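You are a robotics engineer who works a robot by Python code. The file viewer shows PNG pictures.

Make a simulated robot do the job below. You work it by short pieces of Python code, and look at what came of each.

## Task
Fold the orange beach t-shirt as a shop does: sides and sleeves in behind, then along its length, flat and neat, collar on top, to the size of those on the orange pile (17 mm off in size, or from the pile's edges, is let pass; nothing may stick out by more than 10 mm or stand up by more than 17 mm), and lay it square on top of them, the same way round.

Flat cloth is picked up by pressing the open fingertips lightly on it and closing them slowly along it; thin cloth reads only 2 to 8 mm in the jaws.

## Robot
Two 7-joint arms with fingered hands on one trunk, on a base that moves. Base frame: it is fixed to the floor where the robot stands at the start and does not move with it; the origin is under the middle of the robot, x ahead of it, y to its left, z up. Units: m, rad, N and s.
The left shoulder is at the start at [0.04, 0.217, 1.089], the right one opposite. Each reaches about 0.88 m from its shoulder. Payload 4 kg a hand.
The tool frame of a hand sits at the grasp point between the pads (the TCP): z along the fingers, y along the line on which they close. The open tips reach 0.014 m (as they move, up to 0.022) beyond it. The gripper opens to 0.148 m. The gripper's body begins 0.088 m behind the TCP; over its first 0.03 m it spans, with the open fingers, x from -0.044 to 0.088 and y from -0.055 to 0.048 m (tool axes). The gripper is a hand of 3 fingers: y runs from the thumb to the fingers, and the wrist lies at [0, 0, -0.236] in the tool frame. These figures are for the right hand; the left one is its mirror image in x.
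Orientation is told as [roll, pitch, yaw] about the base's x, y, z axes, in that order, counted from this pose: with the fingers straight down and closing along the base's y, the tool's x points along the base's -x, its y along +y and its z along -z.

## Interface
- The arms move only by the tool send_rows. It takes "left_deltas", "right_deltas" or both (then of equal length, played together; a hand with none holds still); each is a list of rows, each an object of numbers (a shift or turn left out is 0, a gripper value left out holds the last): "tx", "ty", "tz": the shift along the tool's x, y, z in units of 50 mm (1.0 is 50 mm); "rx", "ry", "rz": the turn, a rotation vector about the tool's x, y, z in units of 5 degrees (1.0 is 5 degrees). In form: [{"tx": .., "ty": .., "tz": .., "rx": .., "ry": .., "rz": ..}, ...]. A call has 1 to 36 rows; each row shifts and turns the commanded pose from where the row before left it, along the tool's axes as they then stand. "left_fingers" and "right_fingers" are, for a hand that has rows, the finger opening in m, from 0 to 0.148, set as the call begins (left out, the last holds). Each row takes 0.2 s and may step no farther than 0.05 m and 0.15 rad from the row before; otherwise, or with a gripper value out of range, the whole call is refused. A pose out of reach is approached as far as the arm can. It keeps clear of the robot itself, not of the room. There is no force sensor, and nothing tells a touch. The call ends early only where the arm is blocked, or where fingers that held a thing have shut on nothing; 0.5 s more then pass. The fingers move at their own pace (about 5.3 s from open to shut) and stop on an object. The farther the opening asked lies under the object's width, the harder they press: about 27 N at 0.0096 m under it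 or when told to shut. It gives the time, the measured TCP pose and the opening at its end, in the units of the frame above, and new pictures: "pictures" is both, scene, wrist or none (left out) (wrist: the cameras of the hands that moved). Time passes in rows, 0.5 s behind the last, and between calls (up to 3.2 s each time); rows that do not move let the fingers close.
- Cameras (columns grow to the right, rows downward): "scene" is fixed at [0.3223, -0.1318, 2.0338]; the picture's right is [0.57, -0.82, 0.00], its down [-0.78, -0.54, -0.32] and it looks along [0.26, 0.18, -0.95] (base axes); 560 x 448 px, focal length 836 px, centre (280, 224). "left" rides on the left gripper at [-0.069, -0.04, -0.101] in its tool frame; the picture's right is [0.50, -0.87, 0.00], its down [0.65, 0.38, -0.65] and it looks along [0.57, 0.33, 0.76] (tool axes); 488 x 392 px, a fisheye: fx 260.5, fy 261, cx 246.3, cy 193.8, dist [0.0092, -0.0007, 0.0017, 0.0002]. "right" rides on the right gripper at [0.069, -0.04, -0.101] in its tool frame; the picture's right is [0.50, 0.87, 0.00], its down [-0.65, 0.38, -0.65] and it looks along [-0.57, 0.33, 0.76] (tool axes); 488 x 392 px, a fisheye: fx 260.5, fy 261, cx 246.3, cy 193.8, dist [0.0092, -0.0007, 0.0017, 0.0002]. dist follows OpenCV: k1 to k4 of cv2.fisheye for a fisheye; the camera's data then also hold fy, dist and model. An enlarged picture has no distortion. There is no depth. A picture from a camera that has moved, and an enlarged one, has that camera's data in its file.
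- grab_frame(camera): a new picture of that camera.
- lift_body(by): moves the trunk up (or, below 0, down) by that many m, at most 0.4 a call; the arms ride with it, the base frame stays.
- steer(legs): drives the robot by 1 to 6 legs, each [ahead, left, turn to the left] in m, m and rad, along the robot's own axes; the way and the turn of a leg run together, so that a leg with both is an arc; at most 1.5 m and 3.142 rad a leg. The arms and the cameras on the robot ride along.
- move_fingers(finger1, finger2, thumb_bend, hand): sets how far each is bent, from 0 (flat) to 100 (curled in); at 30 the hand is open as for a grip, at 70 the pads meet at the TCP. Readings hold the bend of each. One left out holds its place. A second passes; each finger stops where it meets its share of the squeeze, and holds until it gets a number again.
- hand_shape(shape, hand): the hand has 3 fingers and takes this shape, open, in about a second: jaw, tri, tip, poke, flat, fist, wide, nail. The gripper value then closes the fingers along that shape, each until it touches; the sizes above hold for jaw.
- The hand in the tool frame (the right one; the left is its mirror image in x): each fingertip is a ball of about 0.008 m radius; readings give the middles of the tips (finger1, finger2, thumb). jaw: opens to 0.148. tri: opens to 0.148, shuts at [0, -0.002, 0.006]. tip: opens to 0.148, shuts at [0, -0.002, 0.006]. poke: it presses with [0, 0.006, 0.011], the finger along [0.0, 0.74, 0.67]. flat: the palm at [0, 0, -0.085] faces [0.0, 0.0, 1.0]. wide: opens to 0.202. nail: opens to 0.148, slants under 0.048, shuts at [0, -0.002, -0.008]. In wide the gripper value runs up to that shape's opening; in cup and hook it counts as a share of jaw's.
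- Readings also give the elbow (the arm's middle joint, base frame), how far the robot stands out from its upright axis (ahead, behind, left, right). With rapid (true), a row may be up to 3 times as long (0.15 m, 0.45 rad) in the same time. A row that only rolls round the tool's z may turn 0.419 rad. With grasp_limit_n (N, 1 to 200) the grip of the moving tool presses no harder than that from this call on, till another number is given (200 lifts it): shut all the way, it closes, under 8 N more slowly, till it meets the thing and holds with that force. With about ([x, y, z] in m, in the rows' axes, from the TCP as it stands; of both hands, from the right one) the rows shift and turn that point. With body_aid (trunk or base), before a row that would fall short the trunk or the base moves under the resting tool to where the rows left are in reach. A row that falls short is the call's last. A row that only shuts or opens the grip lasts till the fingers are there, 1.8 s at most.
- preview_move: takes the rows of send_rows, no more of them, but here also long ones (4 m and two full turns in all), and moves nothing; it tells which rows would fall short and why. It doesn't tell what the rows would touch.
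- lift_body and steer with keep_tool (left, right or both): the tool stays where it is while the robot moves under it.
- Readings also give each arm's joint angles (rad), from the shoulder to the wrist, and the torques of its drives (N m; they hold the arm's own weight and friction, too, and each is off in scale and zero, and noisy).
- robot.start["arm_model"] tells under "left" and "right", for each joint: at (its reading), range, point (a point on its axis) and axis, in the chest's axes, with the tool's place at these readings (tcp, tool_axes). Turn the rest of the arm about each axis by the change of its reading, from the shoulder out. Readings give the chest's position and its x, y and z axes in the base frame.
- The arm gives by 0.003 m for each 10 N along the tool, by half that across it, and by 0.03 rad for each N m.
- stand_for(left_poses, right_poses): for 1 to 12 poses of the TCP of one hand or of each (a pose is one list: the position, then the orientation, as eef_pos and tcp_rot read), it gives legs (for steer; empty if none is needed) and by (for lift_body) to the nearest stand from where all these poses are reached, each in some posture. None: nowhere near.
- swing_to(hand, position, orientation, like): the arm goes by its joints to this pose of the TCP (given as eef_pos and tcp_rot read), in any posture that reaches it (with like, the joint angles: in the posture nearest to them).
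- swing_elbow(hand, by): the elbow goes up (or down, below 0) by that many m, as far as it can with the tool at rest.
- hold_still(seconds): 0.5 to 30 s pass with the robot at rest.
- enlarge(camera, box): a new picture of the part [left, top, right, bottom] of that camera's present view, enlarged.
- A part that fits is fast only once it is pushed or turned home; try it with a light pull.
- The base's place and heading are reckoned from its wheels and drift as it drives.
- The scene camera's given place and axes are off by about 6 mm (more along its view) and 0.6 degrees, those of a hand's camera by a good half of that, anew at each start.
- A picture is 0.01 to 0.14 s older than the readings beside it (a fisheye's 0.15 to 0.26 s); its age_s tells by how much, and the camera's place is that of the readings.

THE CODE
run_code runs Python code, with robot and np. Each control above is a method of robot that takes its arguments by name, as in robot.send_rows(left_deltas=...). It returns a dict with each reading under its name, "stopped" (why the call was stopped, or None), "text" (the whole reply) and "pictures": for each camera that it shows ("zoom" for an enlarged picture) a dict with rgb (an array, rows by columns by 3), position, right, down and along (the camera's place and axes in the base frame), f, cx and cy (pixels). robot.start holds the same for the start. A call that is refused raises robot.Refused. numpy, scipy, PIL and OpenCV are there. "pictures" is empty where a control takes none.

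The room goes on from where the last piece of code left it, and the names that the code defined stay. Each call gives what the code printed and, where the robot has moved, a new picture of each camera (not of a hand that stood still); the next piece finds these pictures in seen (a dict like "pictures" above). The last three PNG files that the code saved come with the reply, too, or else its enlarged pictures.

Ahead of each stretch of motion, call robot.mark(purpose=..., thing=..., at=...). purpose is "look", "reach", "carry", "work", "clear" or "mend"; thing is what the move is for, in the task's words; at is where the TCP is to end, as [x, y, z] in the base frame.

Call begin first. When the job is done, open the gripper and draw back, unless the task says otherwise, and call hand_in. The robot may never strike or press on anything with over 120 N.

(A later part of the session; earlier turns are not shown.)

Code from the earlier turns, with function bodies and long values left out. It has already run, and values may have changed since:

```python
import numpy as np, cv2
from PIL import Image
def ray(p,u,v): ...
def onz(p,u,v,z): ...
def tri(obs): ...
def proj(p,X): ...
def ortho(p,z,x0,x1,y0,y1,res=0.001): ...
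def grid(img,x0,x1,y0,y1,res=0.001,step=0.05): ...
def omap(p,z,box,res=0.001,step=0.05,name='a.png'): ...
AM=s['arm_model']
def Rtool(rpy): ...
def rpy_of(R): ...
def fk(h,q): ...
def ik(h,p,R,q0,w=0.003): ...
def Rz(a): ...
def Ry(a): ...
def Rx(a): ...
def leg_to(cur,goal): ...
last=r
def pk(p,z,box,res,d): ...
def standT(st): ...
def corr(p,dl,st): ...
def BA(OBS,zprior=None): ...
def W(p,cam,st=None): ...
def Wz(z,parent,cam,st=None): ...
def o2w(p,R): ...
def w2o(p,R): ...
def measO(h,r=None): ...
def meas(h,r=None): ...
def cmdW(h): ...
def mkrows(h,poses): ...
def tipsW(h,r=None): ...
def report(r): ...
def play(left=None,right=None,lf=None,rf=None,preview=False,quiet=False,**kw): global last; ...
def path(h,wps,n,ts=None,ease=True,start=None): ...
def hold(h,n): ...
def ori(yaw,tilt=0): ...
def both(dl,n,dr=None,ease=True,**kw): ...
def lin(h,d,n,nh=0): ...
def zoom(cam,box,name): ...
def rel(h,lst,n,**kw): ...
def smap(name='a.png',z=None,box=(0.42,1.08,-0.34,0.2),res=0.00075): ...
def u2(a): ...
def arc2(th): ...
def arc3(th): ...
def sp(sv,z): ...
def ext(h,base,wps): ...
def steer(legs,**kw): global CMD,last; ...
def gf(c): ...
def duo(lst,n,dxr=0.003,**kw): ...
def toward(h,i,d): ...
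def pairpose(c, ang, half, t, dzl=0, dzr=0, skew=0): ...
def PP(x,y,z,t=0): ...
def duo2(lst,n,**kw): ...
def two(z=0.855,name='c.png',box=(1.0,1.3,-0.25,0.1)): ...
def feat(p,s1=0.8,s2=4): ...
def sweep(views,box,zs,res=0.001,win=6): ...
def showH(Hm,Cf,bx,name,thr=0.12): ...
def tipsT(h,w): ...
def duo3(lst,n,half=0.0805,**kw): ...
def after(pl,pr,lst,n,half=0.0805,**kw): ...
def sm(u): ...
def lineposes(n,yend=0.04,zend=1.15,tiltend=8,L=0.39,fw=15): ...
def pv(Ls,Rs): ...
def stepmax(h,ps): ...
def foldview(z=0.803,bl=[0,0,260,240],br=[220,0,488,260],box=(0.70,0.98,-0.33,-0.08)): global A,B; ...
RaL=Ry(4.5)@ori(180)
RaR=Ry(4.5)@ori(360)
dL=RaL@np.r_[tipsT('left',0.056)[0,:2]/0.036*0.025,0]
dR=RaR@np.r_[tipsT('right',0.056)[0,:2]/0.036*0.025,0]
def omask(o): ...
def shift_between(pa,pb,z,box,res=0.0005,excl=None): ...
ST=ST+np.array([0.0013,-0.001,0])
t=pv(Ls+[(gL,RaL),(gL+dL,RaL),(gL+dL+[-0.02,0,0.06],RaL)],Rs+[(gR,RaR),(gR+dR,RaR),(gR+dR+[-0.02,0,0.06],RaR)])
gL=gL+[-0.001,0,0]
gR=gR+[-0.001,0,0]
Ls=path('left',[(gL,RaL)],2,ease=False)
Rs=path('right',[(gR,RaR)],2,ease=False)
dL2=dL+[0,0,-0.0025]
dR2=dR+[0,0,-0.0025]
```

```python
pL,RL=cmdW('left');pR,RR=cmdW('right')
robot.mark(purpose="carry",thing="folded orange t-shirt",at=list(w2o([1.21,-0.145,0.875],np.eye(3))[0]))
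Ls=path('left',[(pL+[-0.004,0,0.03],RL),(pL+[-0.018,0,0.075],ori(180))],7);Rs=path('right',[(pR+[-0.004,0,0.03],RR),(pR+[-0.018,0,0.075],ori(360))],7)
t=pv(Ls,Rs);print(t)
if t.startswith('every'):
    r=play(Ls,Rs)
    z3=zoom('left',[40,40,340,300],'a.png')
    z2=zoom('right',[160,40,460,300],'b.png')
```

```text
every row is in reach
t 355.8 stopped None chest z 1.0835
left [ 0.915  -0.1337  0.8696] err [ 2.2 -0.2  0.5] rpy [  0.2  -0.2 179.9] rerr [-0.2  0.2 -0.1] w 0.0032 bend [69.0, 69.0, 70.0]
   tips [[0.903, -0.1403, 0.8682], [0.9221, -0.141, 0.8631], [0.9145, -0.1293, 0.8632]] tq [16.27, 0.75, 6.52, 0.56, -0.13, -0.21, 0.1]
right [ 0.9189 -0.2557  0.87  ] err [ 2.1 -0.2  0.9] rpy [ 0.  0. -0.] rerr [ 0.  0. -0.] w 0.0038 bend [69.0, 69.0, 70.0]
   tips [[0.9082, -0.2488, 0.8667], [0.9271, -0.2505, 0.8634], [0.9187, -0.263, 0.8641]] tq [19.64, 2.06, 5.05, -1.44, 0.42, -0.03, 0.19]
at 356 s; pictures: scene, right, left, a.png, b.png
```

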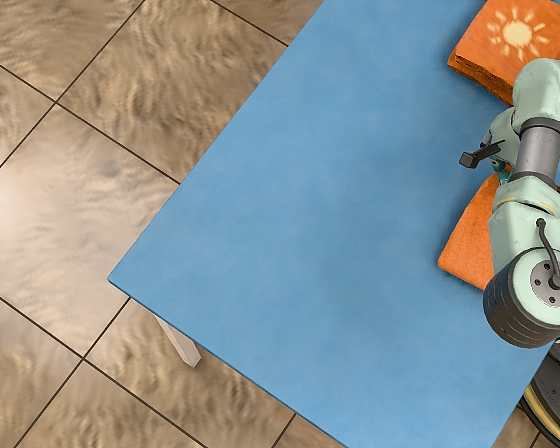

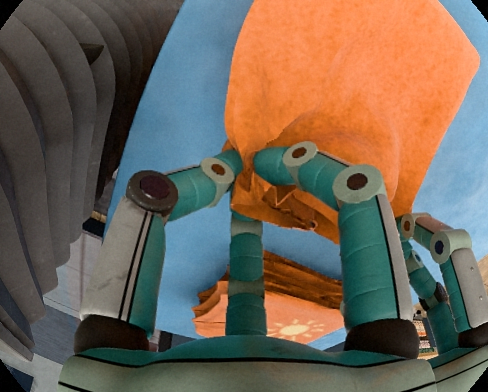

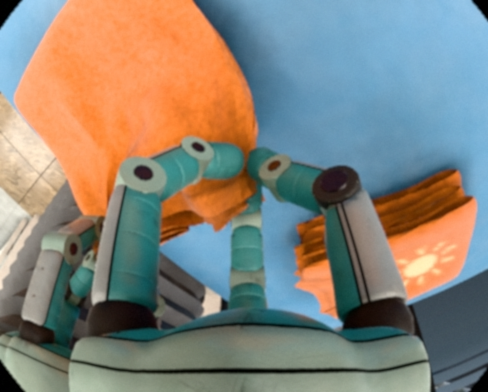

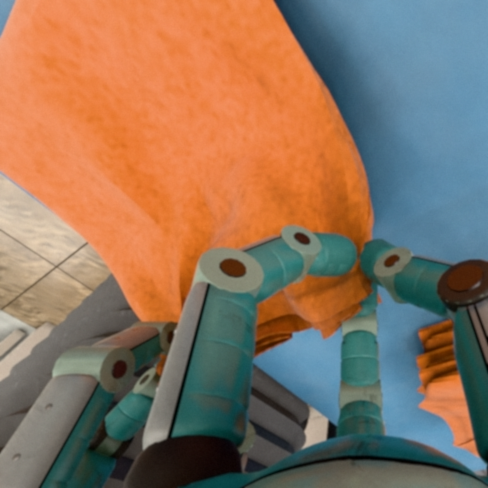

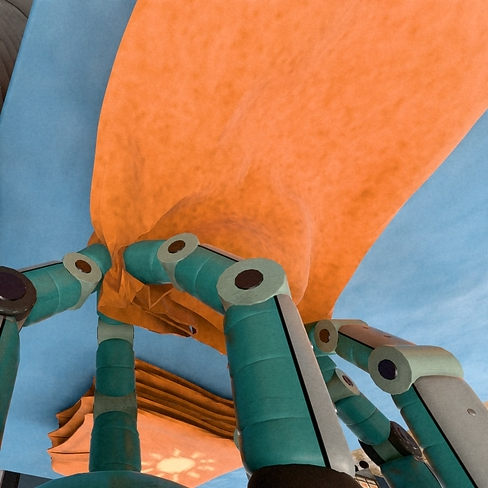

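```python
omap(W(robot.start['pictures']['scene'],'scene'),0.833,(1.0,1.3,-0.25,0.1),0.0005,0.02,'a.png')
omap(W(gf('scene'),'scene'),0.833,(1.0,1.3,-0.25,0.1),0.0005,0.02,'b.png')
two(0.833,'c.png')
pL,RL=cmdW('left');pR,RR=cmdW('right');print(pL,pR)
half=np.linalg.norm((pL-pR)[:2])/2
def duo(c,ang,tilt,half_=None):
    # ang: turn from the present line (left hand at +y) counter-clockwise; tilt: fingers toward +y after the turn
    hf=half_ or half;e=Rz(ang)@np.array([0,1.,0]);T_=Rz(ang-90)@Rx(tilt)@Rz(90)
    return (np.array(c)+e*hf,T_@ori(180)),(np.array(c)-e*hf,T_@ori(360))
for tilt in (35,45,55):
  for back in (0,0.06,0.1):
    s=np.array([0,back,0])
    K=[duo(np.array([0.87,-0.19,1.02])+s,0,0),duo(np.array([0.95,-0.12,1.07])+s,45,10),duo(np.array([1.1435,0.03,1.06])+s,90,30),duo(np.array([1.1435,-0.06,0.96])+s,90,tilt),duo(np.array([1.1435,-0.148,0.878])+s,90,tilt),duo(np.array([1.1435,-0.20,0.885])+s,90,tilt)]
    print(tilt,back,pv([k[0] for k in K],[k[1] for k in K]))
```

```text
[ 0.9128 -0.1335  0.8691] [ 0.9168 -0.2555  0.8691]
35 0 left hand would fall short: row 3 (row 3: the arm would meet the other arm; short by 0.046 m and 0.192 rad; the last pose is in reach with the trunk moved by -0.05 m; with body_aid the robot looks for a place from which the rows are in reach)
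right hand would fall short: row 2, 3, 4, 5, 6 (row 2: joint 7 at its end (1 is at the shoulder); short by 0.015 m and 0.087 rad; the last pose is in reach with the trunk moved by 0.15 m; with body_aid the robot looks for a place from which the rows are in reach)
35 0.06 left hand would fall short: row 3, 4, 5 (row 3: the arm would meet the other arm; short by 0.103 m and 0.419 rad; the last pose is in reach with the trunk moved by 0.15 m; with body_aid the robot looks for a place from which the rows are in reach)
right hand would fall short: row 2, 3, 4, 5 (row 2: joint 7 at its end (1 is at the shoulder); short by 0.048 m and 0.262 rad; another posture of the arm reaches the last pose; with body_aid the robot looks for a place from which the rows are in reach)
35 0.1 left hand would fall short: row 3, 4, 5 (row 3: the arm would meet the other arm; short by 0.134 m and 0.559 rad; the last pose is in reach with the trunk moved by 0.1 m; with body_aid the robot looks for a place from which the rows are in reach)
right hand would fall short: row 2, 3, 4, 5 (row 2: joint 7 at its end (1 is at the shoulder); short by 0.073 m and 0.384 rad; another posture of the arm reaches the last pose; with body_aid the robot looks for a place from which the rows are in reach)
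45 0 left hand would fall short: row 3, 5, 6 (row 3: the arm would meet the other arm; short by 0.046 m and 0.192 rad; the last pose is in reach with the trunk moved by -0.05 m; with body_aid the robot looks for a place from which the rows are in reach)
right hand would fall short: row 2, 3, 4, 5, 6 (row 2: joint 7 at its end (1 is at the shoulder); short by 0.015 m and 0.087 rad; the last pose is in reach with the trunk moved by 0.2 m; with body_aid the robot looks for a place from which the rows are in reach)
45 0.06 left hand would fall short: row 3, 4, 5, 6 (row 3: the arm would meet the other arm; short by 0.103 m and 0.419 rad; the last pose is in reach with the trunk moved by 0.1 m; with body_aid the robot looks for a place from which the rows are in reach)
right hand would fall short: row 2, 3, 4, 5, 6 (row 2: joint 7 at its end (1 is at the shoulder); short by 0.048 m and 0.262 rad; the last pose is in reach with the trunk moved by 0.1 m; with body_aid the robot looks for a place from which the rows are in reach)
45 0.1 left hand would fall short: row 3, 4, 5, 6 (row 3: the arm would meet the other arm; short by 0.134 m and 0.559 rad; the last pose is in reach with the trunk moved by 0.1 m; with body_aid the robot looks for a place from which the rows are in reach)
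right hand would fall short: row 2, 3, 4, 5, 6 (row 2: joint 7 at its end (1 is at the shoulder); short by 0.073 m and 0.384 rad; another posture of the arm reaches the last pose; with body_aid the robot looks for a place from which the rows are in reach)
55 0 left hand would fall short: row 3, 4, 5, 6 (row 3: the arm would meet the other arm; short by 0.046 m and 0.192 rad; the last pose is in reach with the trunk moved by -0.05 m; with body_aid the robot looks for a place from which the rows are in reach)
right hand would fall short: row 2, 3, 4, 5, 6 (row 2: joint 7 at its end (1 is at the shoulder); short by 0.015 m and 0.087 rad; the last pose is in reach with the trunk moved by 0.15 m; with body_aid the robot looks for a place from which the rows are in reach)
55 0.06 left hand would fall short: row 3, 4, 5, 6 (row 3: the arm would meet the other arm; short by 0.103 m and 0.419 rad; the last pose is in reach with the trunk moved by 0.05 m; with body_aid the robot looks for a place from which the rows are in reach)
right hand would fall short: row 2, 3, 4, 5, 6 (row 2: joint 7 at its end (1 is at the shoulder); short by 0.048 m and 0.262 rad; the last pose is in reach with the trunk moved by 0.1 m; with body_aid the robot looks for a place from which the rows are in reach)
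55 0.1 left hand would fall short: row 3, 4, 5, 6 (row 3: the arm would meet the other arm; short by 0.134 m and 0.559 rad; the last pose is in reach with the trunk moved by 0.15 m; with body_aid the robot looks for a place from which the rows are in reach)
right hand would fall short: row 2, 3, 4, 5, 6 (row 2: joint 7 at its end (1 is at the shoulder); short by 0.073 m and 0.384 rad; another posture of the arm reaches the last pose; with body_aid the robot looks for a place from which the rows are in reach)
at 356 s; pictures: scene, a.png, b.png, c.png
```

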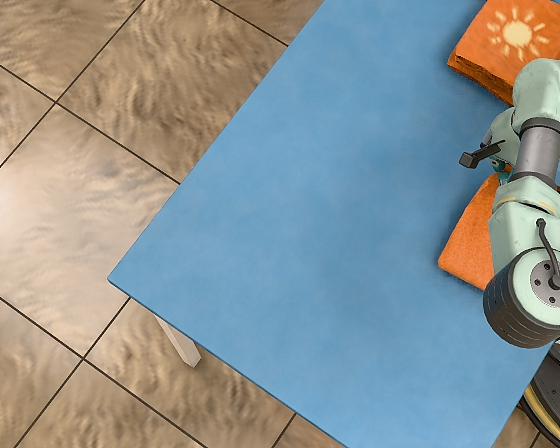

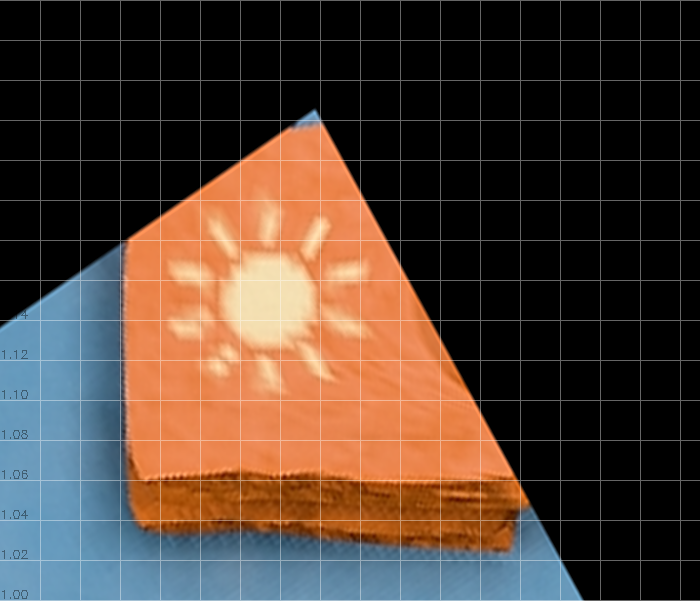

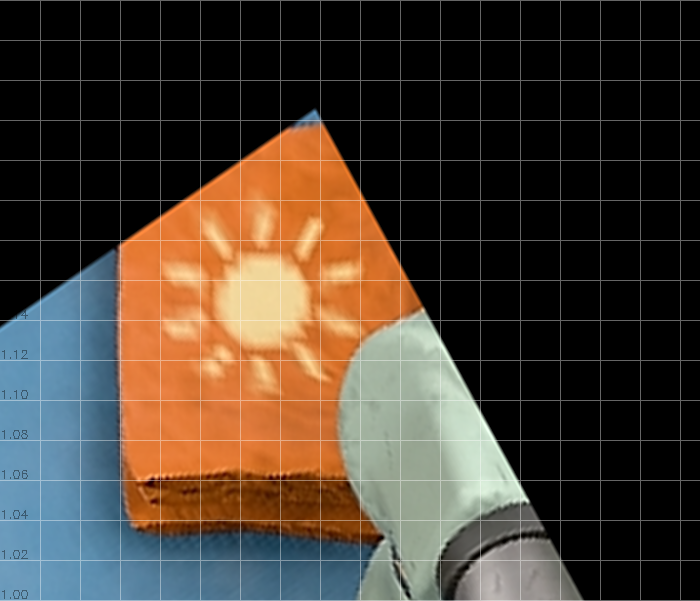

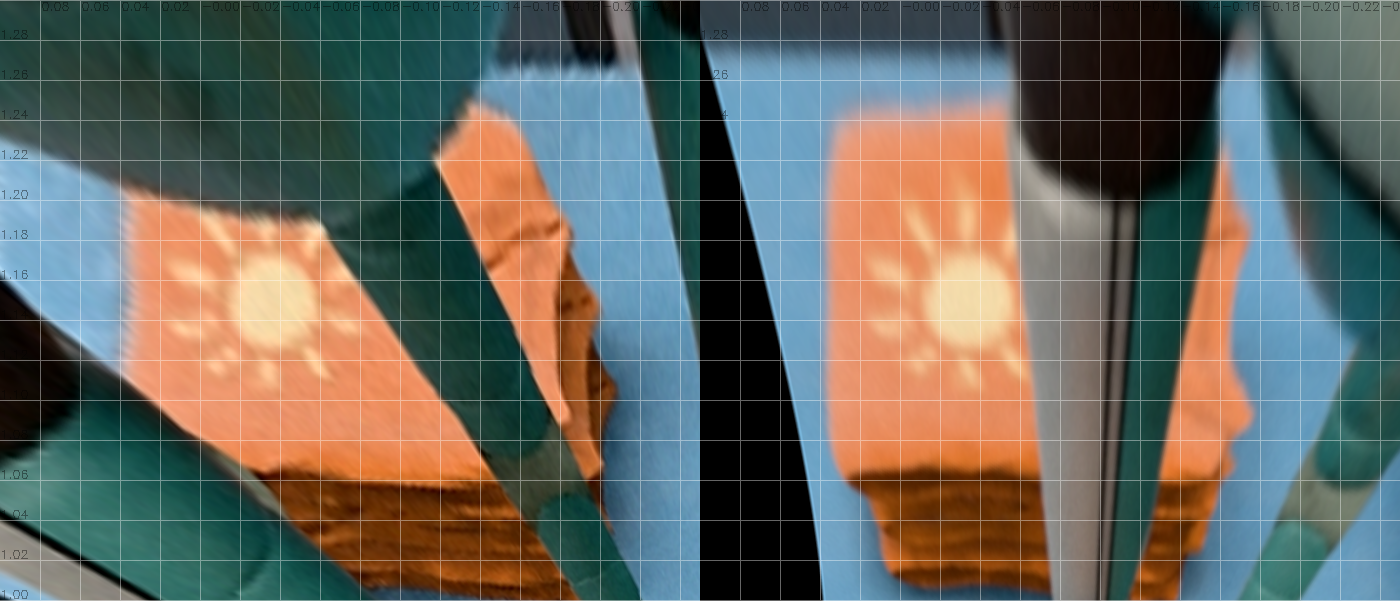

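```python
cp=np.array(last['chest position']);ca=np.array(last['chest axes']);print(cp,ca)
def toChest(p,R,dz=0):
    p,R=w2o(p,R);C_=ca.T;return C_.T@(p-cp-np.array([0,0,dz])),C_.T@R
qR=np.array(last['right_joint angles']);qL=np.array(last['left_joint angles'])
print(np.degrees(qR).round(),np.degrees(qL).round())
print(fk('right',qR)[0],toChest(*meas('right'))[0])
rng=np.random.default_rng(0)
rg=np.array(AM['right']['range']);print(np.degrees(rg).round())
for tilt,back in ((30,0),(50,0.06),(65,0.1),(80,0.15)):
  for c in ([1.1435,0.03,1.06],[1.1435,-0.148,0.878]):
    p,R=toChest(*duo(np.array(c)+[0,back,0],90,tilt)[1]);sol=[]
    for k in range(40):
        q0=rg[:,0]+rng.random(7)*(rg[:,1]-rg[:,0]);q,e=ik('right',p,R,q0,0.0005)
        if e<0.002: sol.append(np.degrees(q).round())
    sol=np.array(sol)
    for nm,m in(('q6>0,q7<0',(sol[:,5]>0)&(sol[:,6]<0)),('q6>0,q7>0',(sol[:,5]>0)&(sol[:,6]>0)),('q6<0',sol[:,5]<0)):
        print(tilt,c,nm,m.sum(),sol[m][:3].astype(int).tolist())
```

```text
[ 1.0677 -0.6317  1.0835] [[ 0.0525  0.9986 -0.0046]
 [-0.9986  0.0525 -0.0014]
 [-0.0011  0.0047  1.    ]]
[ 100.   -8.  -96.  102. -111.   98. -100.] [ 102.   33. -102.  110. -112.   98.   44.]
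[ 0.3299  0.1322 -0.2097] [ 0.3337  0.1328 -0.2118]
[[ -66.  170.]
 [ -23.  147.]
 [-147.  147.]
 [   2.  144.]
 [-164.  164.]
 [-164.  164.]
 [-172.  172.]]
30 [1.1435, 0.03, 1.06] q6>0,q7<0 0 []
30 [1.1435, 0.03, 1.06] q6>0,q7>0 6 [[84, 21, -44, 91, 161, 161, 66], [95, 28, -63, 91, -161, 132, 98], [142, 17, -144, 91, -76, 54, 129]]
30 [1.1435, 0.03, 1.06] q6<0 4 [[100, 30, -71, 91, 115, -122, 11], [85, 21, -44, 91, 125, -161, 30], [95, 28, -63, 91, 115, -131, 14]]
30 [1.1435, -0.148, 0.878] q6>0,q7<0 0 []
30 [1.1435, -0.148, 0.878] q6>0,q7>0 8 [[95, 40, -97, 140, -155, 110, 156], [87, 41, -87, 140, -161, 120, 147], [88, 41, -89, 140, -160, 118, 149]]
30 [1.1435, -0.148, 0.878] q6<0 8 [[130, 23, -143, 140, 72, -63, 53], [128, 26, -139, 140, 75, -67, 51], [68, 37, -64, 140, 117, -150, 59]]
50 [1.1435, 0.03, 1.06] q6>0,q7<0 0 []
50 [1.1435, 0.03, 1.06] q6>0,q7>0 12 [[95, 32, -73, 96, -161, 104, 119], [66, -20, 13, 96, 104, 136, 24], [95, 32, -73, 96, -161, 104, 119]]
50 [1.1435, 0.03, 1.06] q6<0 10 [[66, -20, 13, 96, 27, -136, -53], [126, 28, -122, 96, 87, -65, 7], [87, 29, -61, 96, 82, -114, 3]]
50 [1.1435, -0.148, 0.878] q6>0,q7<0 0 []
50 [1.1435, -0.148, 0.878] q6>0,q7>0 4 [[70, 40, -79, 139, 161, 129, 131], [54, 35, -60, 139, 147, 141, 107], [36, 21, -35, 139, 119, 159, 65]]
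50 [1.1435, -0.148, 0.878] q6<0 10 [[23, -20, -1, 139, 35, -143, -49], [121, 21, -144, 139, 54, -86, 74], [51, 33, -55, 139, 77, -144, 35]]
65 [1.1435, 0.03, 1.06] q6>0,q7<0 3 [[131, 19, -143, 98, -150, 49, -169], [131, 19, -143, 98, -150, 49, -169], [131, 18, -144, 98, -150, 48, -168]]
65 [1.1435, 0.03, 1.06] q6>0,q7>0 15 [[62, 11, -25, 98, 152, 111, 80], [59, -20, 13, 98, 128, 105, 43], [108, 33, -104, 98, -161, 75, 153]]
65 [1.1435, 0.03, 1.06] q6<0 4 [[74, 26, -50, 98, 55, -102, -9], [131, 18, -144, 98, 55, -48, 37], [59, -20, 13, 98, 14, -105, -71]]
65 [1.1435, -0.148, 0.878] q6>0,q7<0 0 []
65 [1.1435, -0.148, 0.878] q6>0,q7>0 5 [[46, 36, -60, 135, 139, 119, 117], [61, 40, -80, 135, 143, 118, 133], [15, -20, 0, 135, 135, 101, 45]]
65 [1.1435, -0.148, 0.878] q6<0 9 [[78, 40, -100, 135, 45, -116, 48], [15, -16, -3, 135, 18, -102, -66], [16, -12, -6, 135, 19, -104, -61]]
80 [1.1435, 0.03, 1.06] q6>0,q7<0 0 []
80 [1.1435, 0.03, 1.06] q6>0,q7>0 3 [[65, 21, -43, 91, 161, 79, 113], [54, -3, -8, 91, 151, 77, 78], [55, -20, 15, 91, 146, 72, 54]]
80 [1.1435, 0.03, 1.06] q6<0 13 [[53, -10, 2, 91, 11, -75, -70], [58, 11, -27, 91, 21, -79, -38], [55, 5, -17, 91, 18, -78, -48]]
80 [1.1435, -0.148, 0.878] q6>0,q7<0 0 []
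80 [1.1435, -0.148, 0.878] q6>0,q7>0 2 [[24, 23, -37, 124, 135, 82, 114], [81, 37, -114, 124, 131, 110, 164]]
80 [1.1435, -0.148, 0.878] q6<0 16 [[12, -5, -9, 124, 5, -67, -65], [12, -20, 4, 124, 11, -63, -89], [29, 28, -45, 124, 3, -86, -9]]
at 356 s; pictures: none, as the robot has not moved
```

```python
def duo(c,ang,tilt,half_=None):
    hf=half_ or half;e=Rz(ang)@np.array([0,1.,0]);T_=Rz(ang-90)@Rx(tilt)@Rz(90)
    return (np.array(c)+e*hf,T_@ori(180)),(np.array(c)-e*hf,T_@ori(120))
def track(h,q,keys,n=8):
    out=[]
    for a,b in zip(keys[:-1],keys[1:]):
        for p,R in path(h,[b],n,ease=False,start=a):
            q,e=ik(h,*toChest(p,R),q,0.01);q,e=ik(h,*toChest(p,R),q,0.001)
        out.append((np.degrees(q).round().astype(int).tolist(),round(e,3)))
    return out
for tilt,back in ((35,0),(50,0.07)):
    s=np.array([0,back,0])
    K=[duo([0.915,-0.195,0.869],0,0),duo(np.array([0.87,-0.19,1.02])+s,0,0),duo(np.array([0.95,-0.12,1.07])+s,45,10),duo(np.array([1.1435,0.03,1.06])+s,90,30),duo(np.array([1.1435,-0.06,0.96])+s,90,tilt),duo(np.array([1.1435,-0.148,0.878])+s,90,tilt),duo(np.array([1.1435,-0.20,0.885])+s,90,tilt)]
    q=qR.copy();q[6]+=np.radians(240)
    print(tilt,back)
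    for a,b in zip(track('left',qL,[k[0] for k in K]),track('right',q,[k[1] for k in K])):print(a,b)
```

```text
35 0
([120, 37, -101, 101, -103, 113, 24], np.float64(0.0)) ([117, -14, -87, 82, -100, 110, 123], np.float64(0.0))
([118, 32, -94, 90, -104, 111, 66], np.float64(0.0)) ([126, 0, -97, 85, -99, 115, 60], np.float64(0.0))
([113, 4, -92, 73, -128, 102, 126], np.float64(0.0)) ([123, 30, -108, 91, -114, 87, 6], np.float64(0.0))
([106, 9, -96, 106, -143, 104, 155], np.float64(0.0)) ([118, 37, -112, 124, -135, 87, 37], np.float64(0.0))
([97, 6, -100, 124, -159, 116, 169], np.float64(0.0)) ([110, 36, -117, 141, -154, 95, 54], np.float64(0.009))
([97, 3, -96, 131, -161, 128, 169], np.float64(0.008)) ([103, 35, -104, 141, -151, 108, 46], np.float64(0.051))
50 0.07
([118, 30, -105, 83, -103, 113, 12], np.float64(0.0)) ([116, -15, -92, 67, -100, 112, 107], np.float64(0.0))
([117, 25, -98, 70, -105, 112, 53], np.float64(0.0)) ([124, -4, -103, 68, -100, 115, 45], np.float64(0.0))
([110, -4, -94, 46, -123, 96, 111], np.float64(0.0)) ([118, 23, -109, 71, -110, 85, -6], np.float64(0.0))
([105, 8, -103, 102, -158, 97, 161], np.float64(0.0)) ([112, 36, -114, 120, -156, 84, 43], np.float64(0.0))
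([102, 5, -108, 114, -161, 105, 169], np.float64(0.035)) ([126, 19, -144, 134, -161, 74, 84], np.float64(0.028))
([103, 3, -105, 121, -161, 115, 169], np.float64(0.046)) ([128, 14, -144, 141, -161, 79, 90], np.float64(0.038))
at 356 s; pictures: none, as the robot has not moved
```

```python
robot.mark(purpose="mend",thing="folded orange t-shirt, grip the near shoulder anew with the wrist unwound",at=list(w2o(gR,np.eye(3))[0]))
eL=gL+dL2+[0.004,0,0.008];eR=gR+dR2+[0.004,0,0.008]
Ls=path('left',[(eL+[-0.004,0,0.028],RaL),(eL,RaL)],7);Rs=path('right',[(eR+[-0.004,0,0.028],RaR),(eR,RaR)],7)
r=play(Ls,Rs,quiet=True)
Rs=path('right',[(gR+[0.008,0,0.009],RaR)],9,ease=False);Rs+=path('right',[(gR+[0.026,0,0.014],RaR),(gR+[0.036,0,0.06],RaR)],6,start=Rs[-1])
r=play(None,Rs,rf=0.056)
z2=zoom('right',[200,20,460,260],'b.png')
```

```text
t 362.1 stopped None chest z 1.087
left [ 0.937  -0.1334  0.8028] err [2.2 0.1 0.7] rpy [ -0.1  -4.6 179.9] rerr [ 0.1  0.1 -0.1] w 0.003 bend [69.0, 69.0, 70.0]
   tips [[0.9249, -0.14, 0.8023], [0.9437, -0.1407, 0.7957], [0.936, -0.129, 0.7965]] tq [16.82, 1.02, 6.29, 0.74, -0.14, -0.25, 0.12]
right [ 0.9944 -0.268   0.8553] err [ 2.  -0.   0.4] rpy [-0.   4.6 -0. ] rerr [ 0.   0.1 -0. ] w 0.0564 bend [55.0, 55.0, 55.0]
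   tips [[0.9634, -0.2496, 0.8517], [1.025, -0.2502, 0.847], [0.9938, -0.3052, 0.849]] tq [19.67, 0.45, 4.81, -0.91, 0.43, -0.09, 0.2]
at 362 s; pictures: scene, right, left, b.png
```

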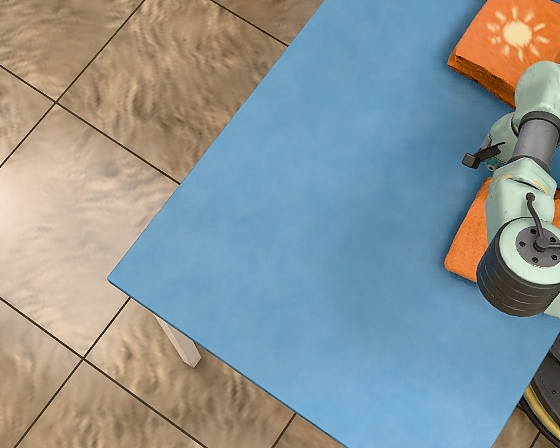

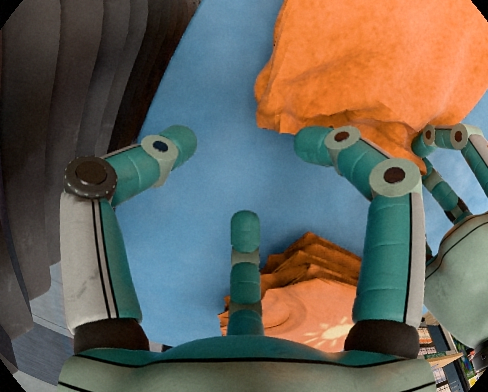

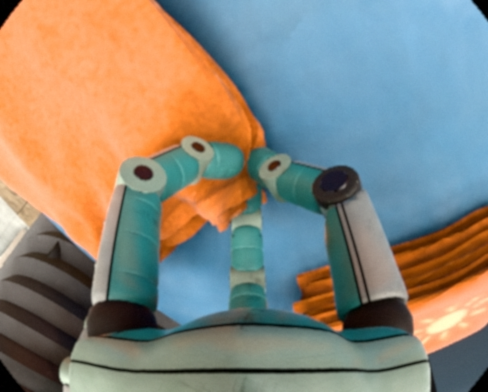

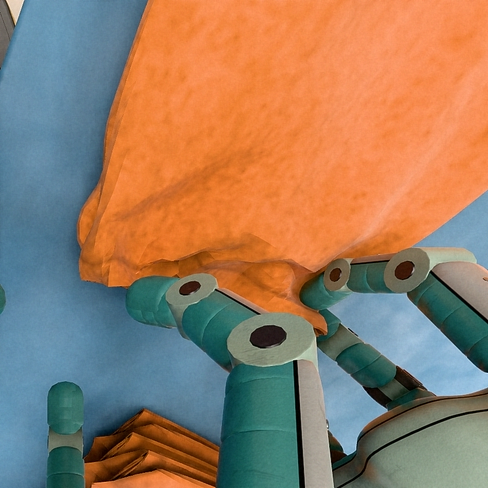

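```python
pR,RR=cmdW('right')
n=32
pos=path('right',[([1.055,-0.275,0.88],RR),([1.075,-0.275,0.885],RR),([1.04,-0.270,0.878],RR),([0.975,-0.268,0.852],RR)],n,ts=[0.16,0.35,0.65,1.0],ease=False)
u=np.arange(1,n+1)/n;uu=np.clip(0.88*u+0.12*(3*u*u-2*u**3),0,1)
Rs=[(p,Ry(4.5)@ori(360-240*k)) for (p,_),k in zip(pos,uu)]
print(stepmax('right',Rs));t=pv(None,Rs);print(t)
if t.startswith('every') and stepmax('right',Rs)[1]<0.149:
    r=play(None,Rs)
    print(np.degrees(last['right_joint angles']).round())
    omap(W(gf('left'),'left'),0.792,(0.86,1.04,-0.32,-0.08),0.0004,0.02,'c.png');a_=np.array(Image.open('c.png'))
    omap(W(gf('right'),'right'),0.792,(0.86,1.04,-0.32,-0.08),0.0004,0.02,'c.png')
    Image.fromarray(np.hstack([a_,np.array(Image.open('c.png'))])).save('c.png')
```

```text
(np.float64(0.017409688033481915), np.float64(0.13872299591779222))
every row is in reach
t 369.0 stopped None chest z 1.0871
left [ 0.937  -0.1333  0.8027] err [2.2 0.2 0.6] rpy [ -0.1  -4.6 179.9] rerr [ 0.1  0.1 -0.1] w 0.003 bend [69.0, 69.0, 70.0]
   tips [[0.9249, -0.1399, 0.8022], [0.9436, -0.1406, 0.7956], [0.936, -0.1289, 0.7964]] tq [16.64, 1.46, 5.95, 1.05, -0.11, -0.11, 0.29]
right [ 0.9764 -0.2673  0.852 ] err [1.4 0.7 0. ] rpy [  3.8  -2.3 119.8] rerr [ 0.1 -0.1 -0.1] w 0.0564 bend [55.0, 55.0, 55.0]
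   tips [[0.9752, -0.303, 0.8459], [0.9451, -0.2492, 0.8486], [1.0081, -0.2488, 0.8433]] tq [18.62, -1.62, 4.22, 0.78, 0.3, 0.03, 0.22]
[  78.    2.  -78.  118. -144.  128.  129.]
at 369 s; pictures: scene, right, c.png
```

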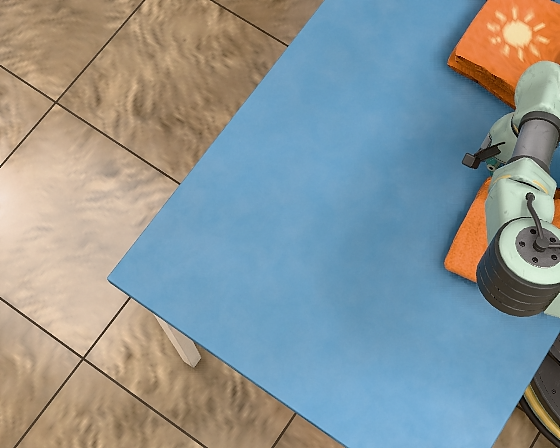

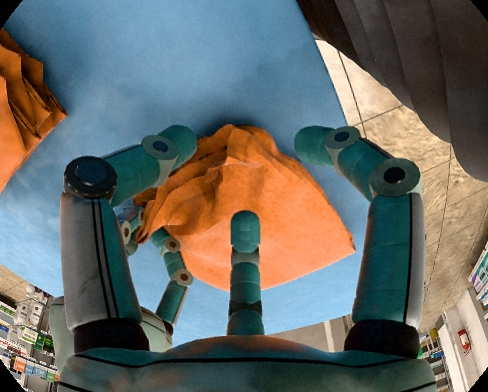

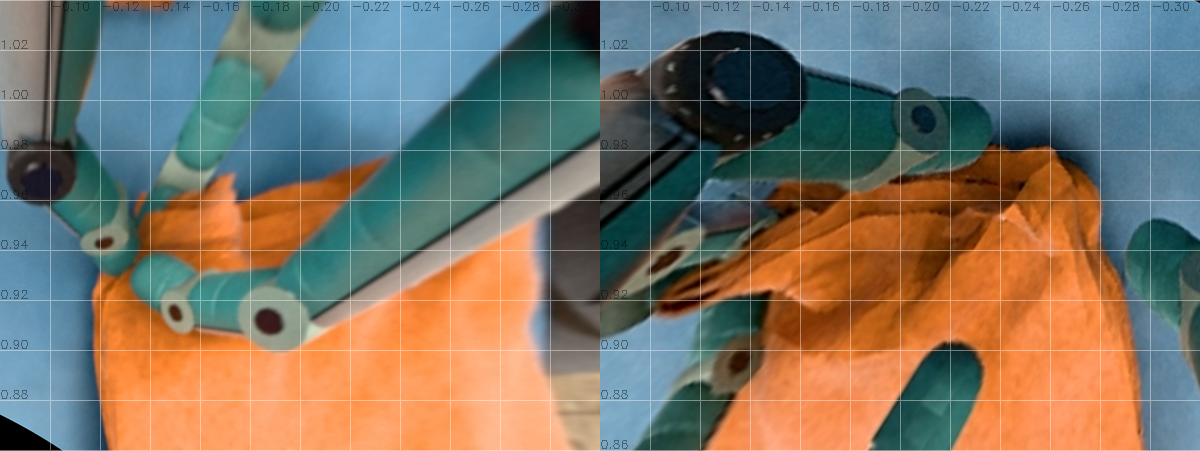

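```python
z2=zoom('right',[150,100,330,260],'a.png')
z3=zoom('left',[0,120,260,300],'b.png')
smap('c.png',box=(0.6,1.10,-0.34,0.1))
```

```text
at 369 s; pictures: a.png, b.png, c.png
```

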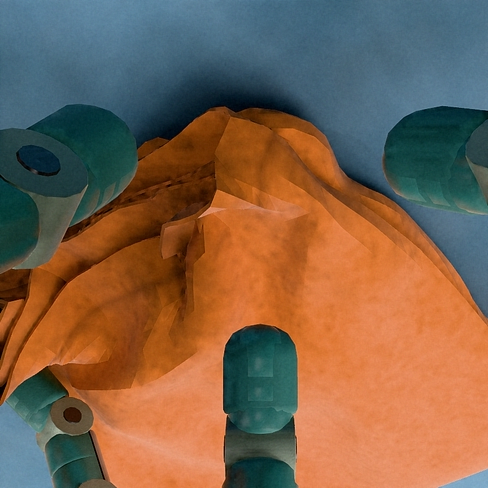

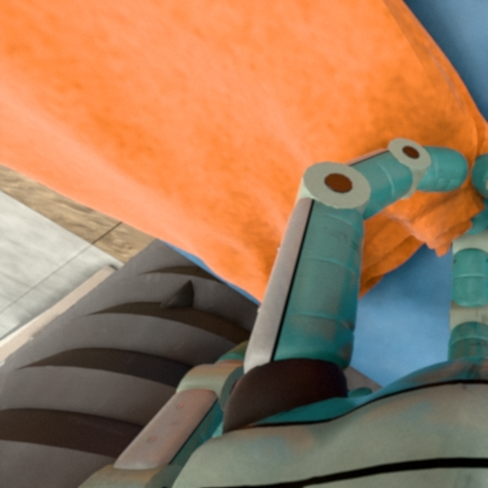

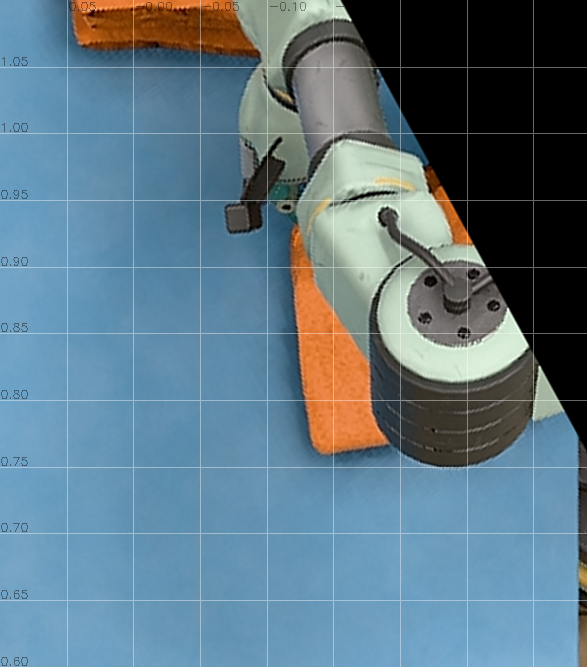

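```python
RaR=Rz(5)@Ry(4.5)@ori(120)
TR=tipsT('right',0.056)@RaR.T
gR=np.array([0.996,-0.248,0.7865])-TR[2];print(gR,gR+TR)
dR=RaR@np.r_[tipsT('right',0.056)[1,:2]/0.036*0.025,0];dR2=dR+[0,0,-0.0025];print(dR2)
robot.mark(purpose="reach",thing="folded orange t-shirt, near shoulder with the hem",at=list(w2o(gR,np.eye(3))[0]))
Rs=path('right',[(gR+[-0.003,0,0.03],RaR),(gR,RaR)],8)
t=pv(None,Rs+[(gR+dR2,RaR)]);print(t)
if t.startswith('every'):
    r=play(None,Rs+[Rs[-1]])
    z2=zoom('right',[140,80,350,260],'a.png')
```

```text
[ 0.9671 -0.2686  0.7949] [[ 0.9697 -0.3045  0.7889]
 [ 0.9341 -0.2534  0.7914]
 [ 0.996  -0.248   0.7865]]
[-0.0226  0.0106 -0.0008]
every row is in reach
t 371.2 stopped None chest z 1.0873
left [ 0.9368 -0.1338  0.8028] err [ 2.  -0.3  0.7] rpy [ -0.1  -4.6 179.9] rerr [ 0.1  0.1 -0.1] w 0.003 bend [69.0, 69.0, 70.0]
   tips [[0.9247, -0.1403, 0.8023], [0.9435, -0.1411, 0.7957], [0.9358, -0.1293, 0.7965]] tq [17.69, 0.74, 6.03, 1.39, -0.04, -0.23, 0.1]
right [ 0.9677 -0.2679  0.7984] err [0.7 0.7 3.5] rpy [  4.   -2.9 124.9] rerr [ 0.5  0.5 -0. ] w 0.057 bend [55.0, 55.0, 55.0]
   tips [[0.9697, -0.3035, 0.792], [0.9341, -0.254, 0.796], [0.9976, -0.2467, 0.7895]] tq [15.7, 0.22, 1.68, 0.66, 0.69, 0.51, 0.23]
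at 371 s; pictures: scene, right, a.png
```

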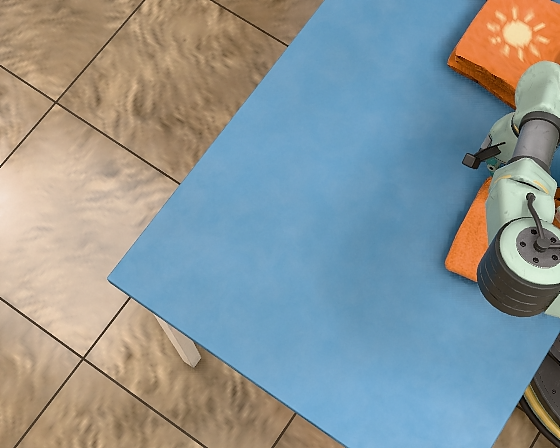

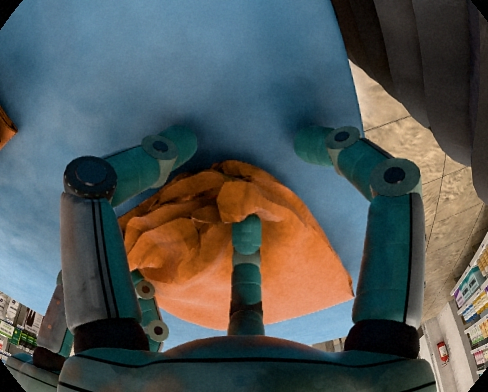

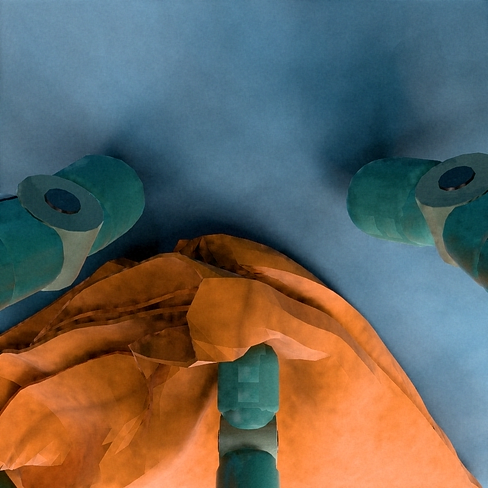

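```python
r=play(None,lin('right',dR2,10,5),rf=0.0,grasp_limit_n=20)
z2=zoom('right',[140,80,350,260],'a.png')
```

```text
t 374.2 stopped None chest z 1.0872
left [ 0.937  -0.1336  0.8029] err [ 2.2 -0.1  0.8] rpy [ -0.1  -4.6 179.9] rerr [ 0.1  0.1 -0.1] w 0.003 bend [69.0, 69.0, 70.0]
   tips [[0.9249, -0.1402, 0.8024], [0.9437, -0.1409, 0.7958], [0.936, -0.1292, 0.7966]] tq [16.57, 1.28, 6.35, 0.6, -0.05, -0.22, 0.16]
right [ 0.9464 -0.2572  0.798 ] err [1.9 0.8 3.9] rpy [  3.8  -2.4 124.8] rerr [ 0.2 -0.  -0.2] w 0.0081 bend [70.0, 68.0, 69.0]
   tips [[0.9438, -0.2647, 0.7913], [0.9325, -0.2525, 0.7971], [0.9536, -0.2511, 0.7915]] tq [16.27, -1.28, 2.76, 0.3, 0.3, -0.07, 0.22]
at 374 s; pictures: scene, right, a.png
```

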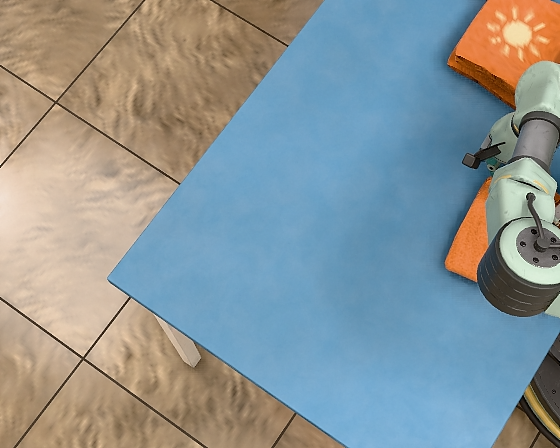

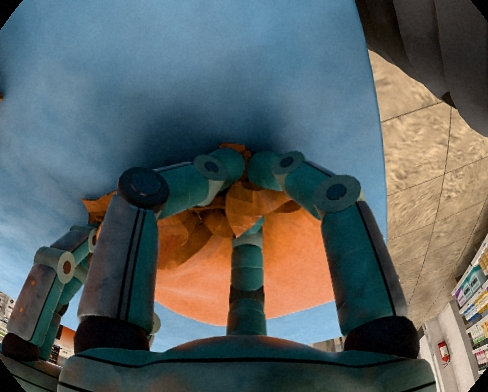

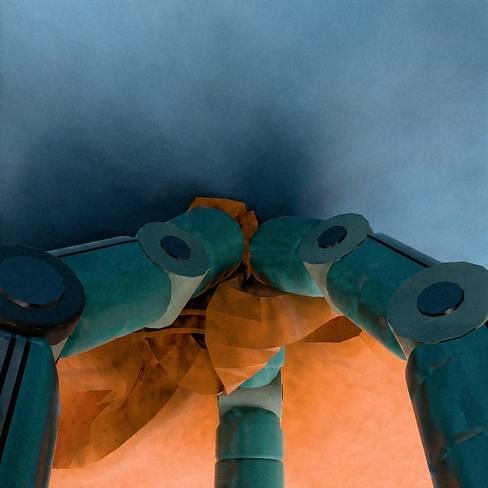

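```python
pL,RL=cmdW('left');pR,RR=cmdW('right')
robot.mark(purpose="carry",thing="folded orange t-shirt",at=list(w2o([1.205,-0.145,0.875],np.eye(3))[0]))
eL=np.array([0.913,-0.1355,0.872]);eR=np.array([0.9245,-0.260,0.872])
Ls=path('left',[(pL+[-0.005,0,0.025],RL),(eL,ori(183))],7);Rs=path('right',[(pR+[-0.004,0,0.03],RR),(eR,ori(125))],7)
t=pv(Ls,Rs);print(t)
if t.startswith('every'):
    r=play(Ls,Rs)
    z3=zoom('left',[0,0,340,300],'a.png')
    z2=zoom('right',[60,90,380,370],'b.png')
```

```text
every row is in reach
t 376.2 stopped None chest z 1.0872
left [ 0.9151 -0.1356  0.8722] err [ 2.1 -0.1  0.2] rpy [  -0.1    0.  -177. ] rerr [ 0.1  0.  -0. ] w 0.003 bend [69.0, 69.0, 70.0]
   tips [[0.9035, -0.1428, 0.8707], [0.9227, -0.1425, 0.8657], [0.9144, -0.1312, 0.8658]] tq [15.75, 1.0, 6.57, 0.85, -0.29, -0.25, 0.19]
right [ 0.9264 -0.2597  0.8726] err [1.9 0.3 0.6] rpy [  0.1  -0.2 124.9] rerr [ 0.1  0.2 -0.1] w 0.0078 bend [70.0, 69.0, 69.0]
   tips [[0.9244, -0.2675, 0.8671], [0.9134, -0.2554, 0.8704], [0.9332, -0.2541, 0.8664]] tq [19.37, -1.09, 5.05, 0.24, 0.37, -0.03, 0.25]
at 376 s; pictures: scene, right, left, a.png, b.png
```

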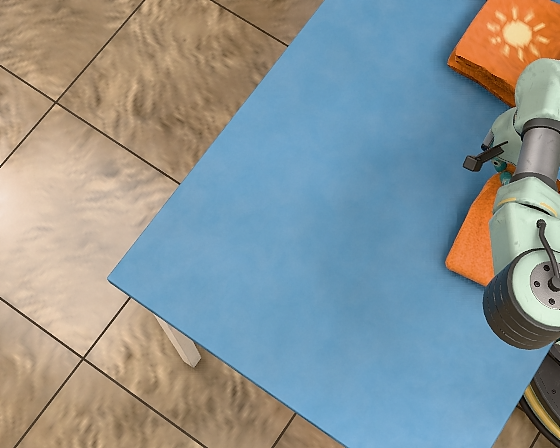

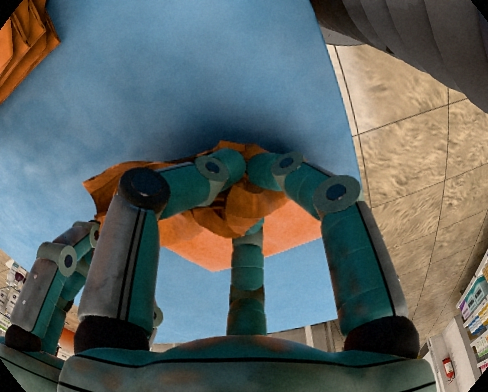

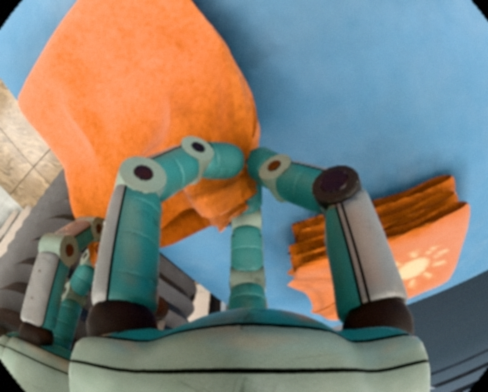

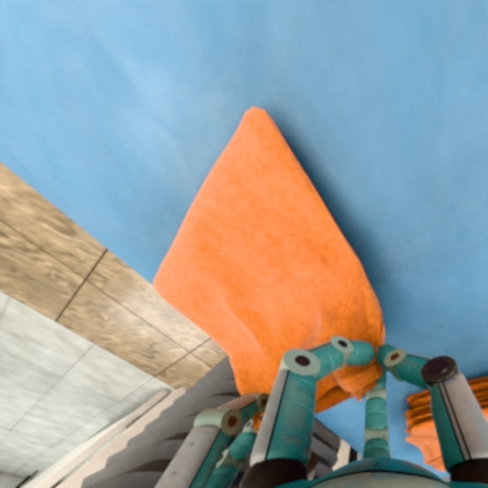

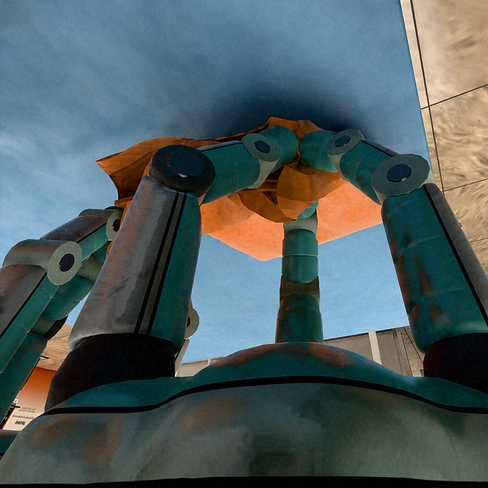

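```python
prr=W(gf('right'),'right');pll=W(gf('left'),'left')
o,d=ray(prr,84,183)
for z in (0.787,0.80,0.82,0.84,0.85,0.86,0.87):
    X=o+d*(z-o[2])/d[2];print(z,X.round(3),proj(pll,X[None])[0].round())
for t_ in tipsW('left'):print(t_,proj(prr,t_[None])[0].round())
z2=zoom('right',[50,130,200,270],'b.png')
z3=zoom('left',[150,110,300,260],'a.png')
```

```text
0.787 [ 0.937 -0.082  0.787] [322. 106.]
0.8 [ 0.941 -0.097  0.8  ] [309. 125.]
0.82 [ 0.948 -0.12   0.82 ] [288. 158.]
0.84 [ 0.955 -0.143  0.84 ] [264. 194.]
0.85 [ 0.958 -0.154  0.85 ] [251. 213.]
0.86 [ 0.961 -0.166  0.86 ] [237. 232.]
0.87 [ 0.964 -0.177  0.87 ] [224. 251.]
[ 0.9035 -0.1428  0.8707] [115. 258.]
[ 0.9227 -0.1425  0.8657] [ 99. 237.]
[ 0.9144 -0.1312  0.8658] [ 98. 247.]
at 376 s; pictures: b.png, a.png
```

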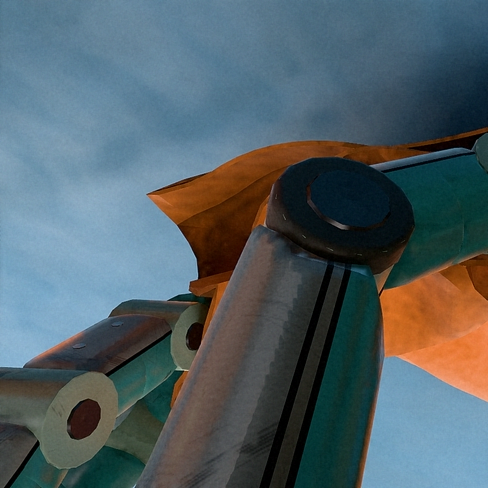

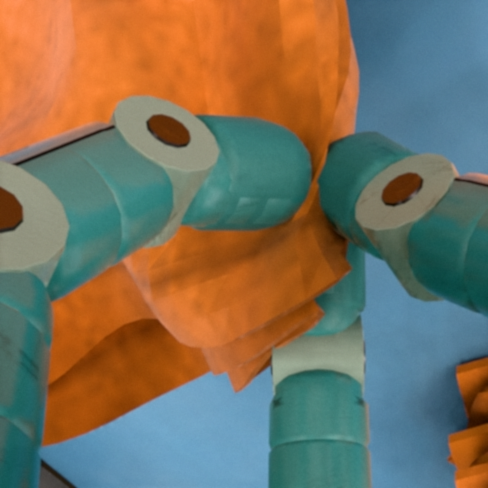

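```python
Ls=path('left',[(eL+[-0.045,0,0.075],ori(183))],6);Rs=path('right',[(eR+[-0.045,0,0.075],ori(125))],6)
r=play(Ls,Rs)
z2=zoom('right',[50,110,230,270],'b.png')
z3=zoom('left',[100,60,340,300],'a.png')
```

```text
t 377.9 stopped None chest z 1.0872
left [ 0.8696 -0.1355  0.9471] err [1.6 0.  0.1] rpy [  -0.1    0.  -176.9] rerr [0.1 0.  0.1] w 0.003 bend [69.0, 69.0, 70.0]
   tips [[0.858, -0.1427, 0.9456], [0.8772, -0.1424, 0.9406], [0.8688, -0.1311, 0.9407]] tq [16.79, -0.29, 6.0, -0.8, -0.09, -0.18, 0.15]
right [ 0.8809 -0.2594  0.9479] err [1.4 0.6 0.9] rpy [  0.1  -0.1 124.9] rerr [ 0.   0.2 -0.1] w 0.0078 bend [70.0, 69.0, 69.0]
   tips [[0.8789, -0.2672, 0.9424], [0.8678, -0.2551, 0.9456], [0.8877, -0.2538, 0.9417]] tq [19.54, 0.77, 5.0, -1.1, 0.4, -0.01, 0.16]
at 378 s; pictures: scene, right, left, b.png, a.png
```

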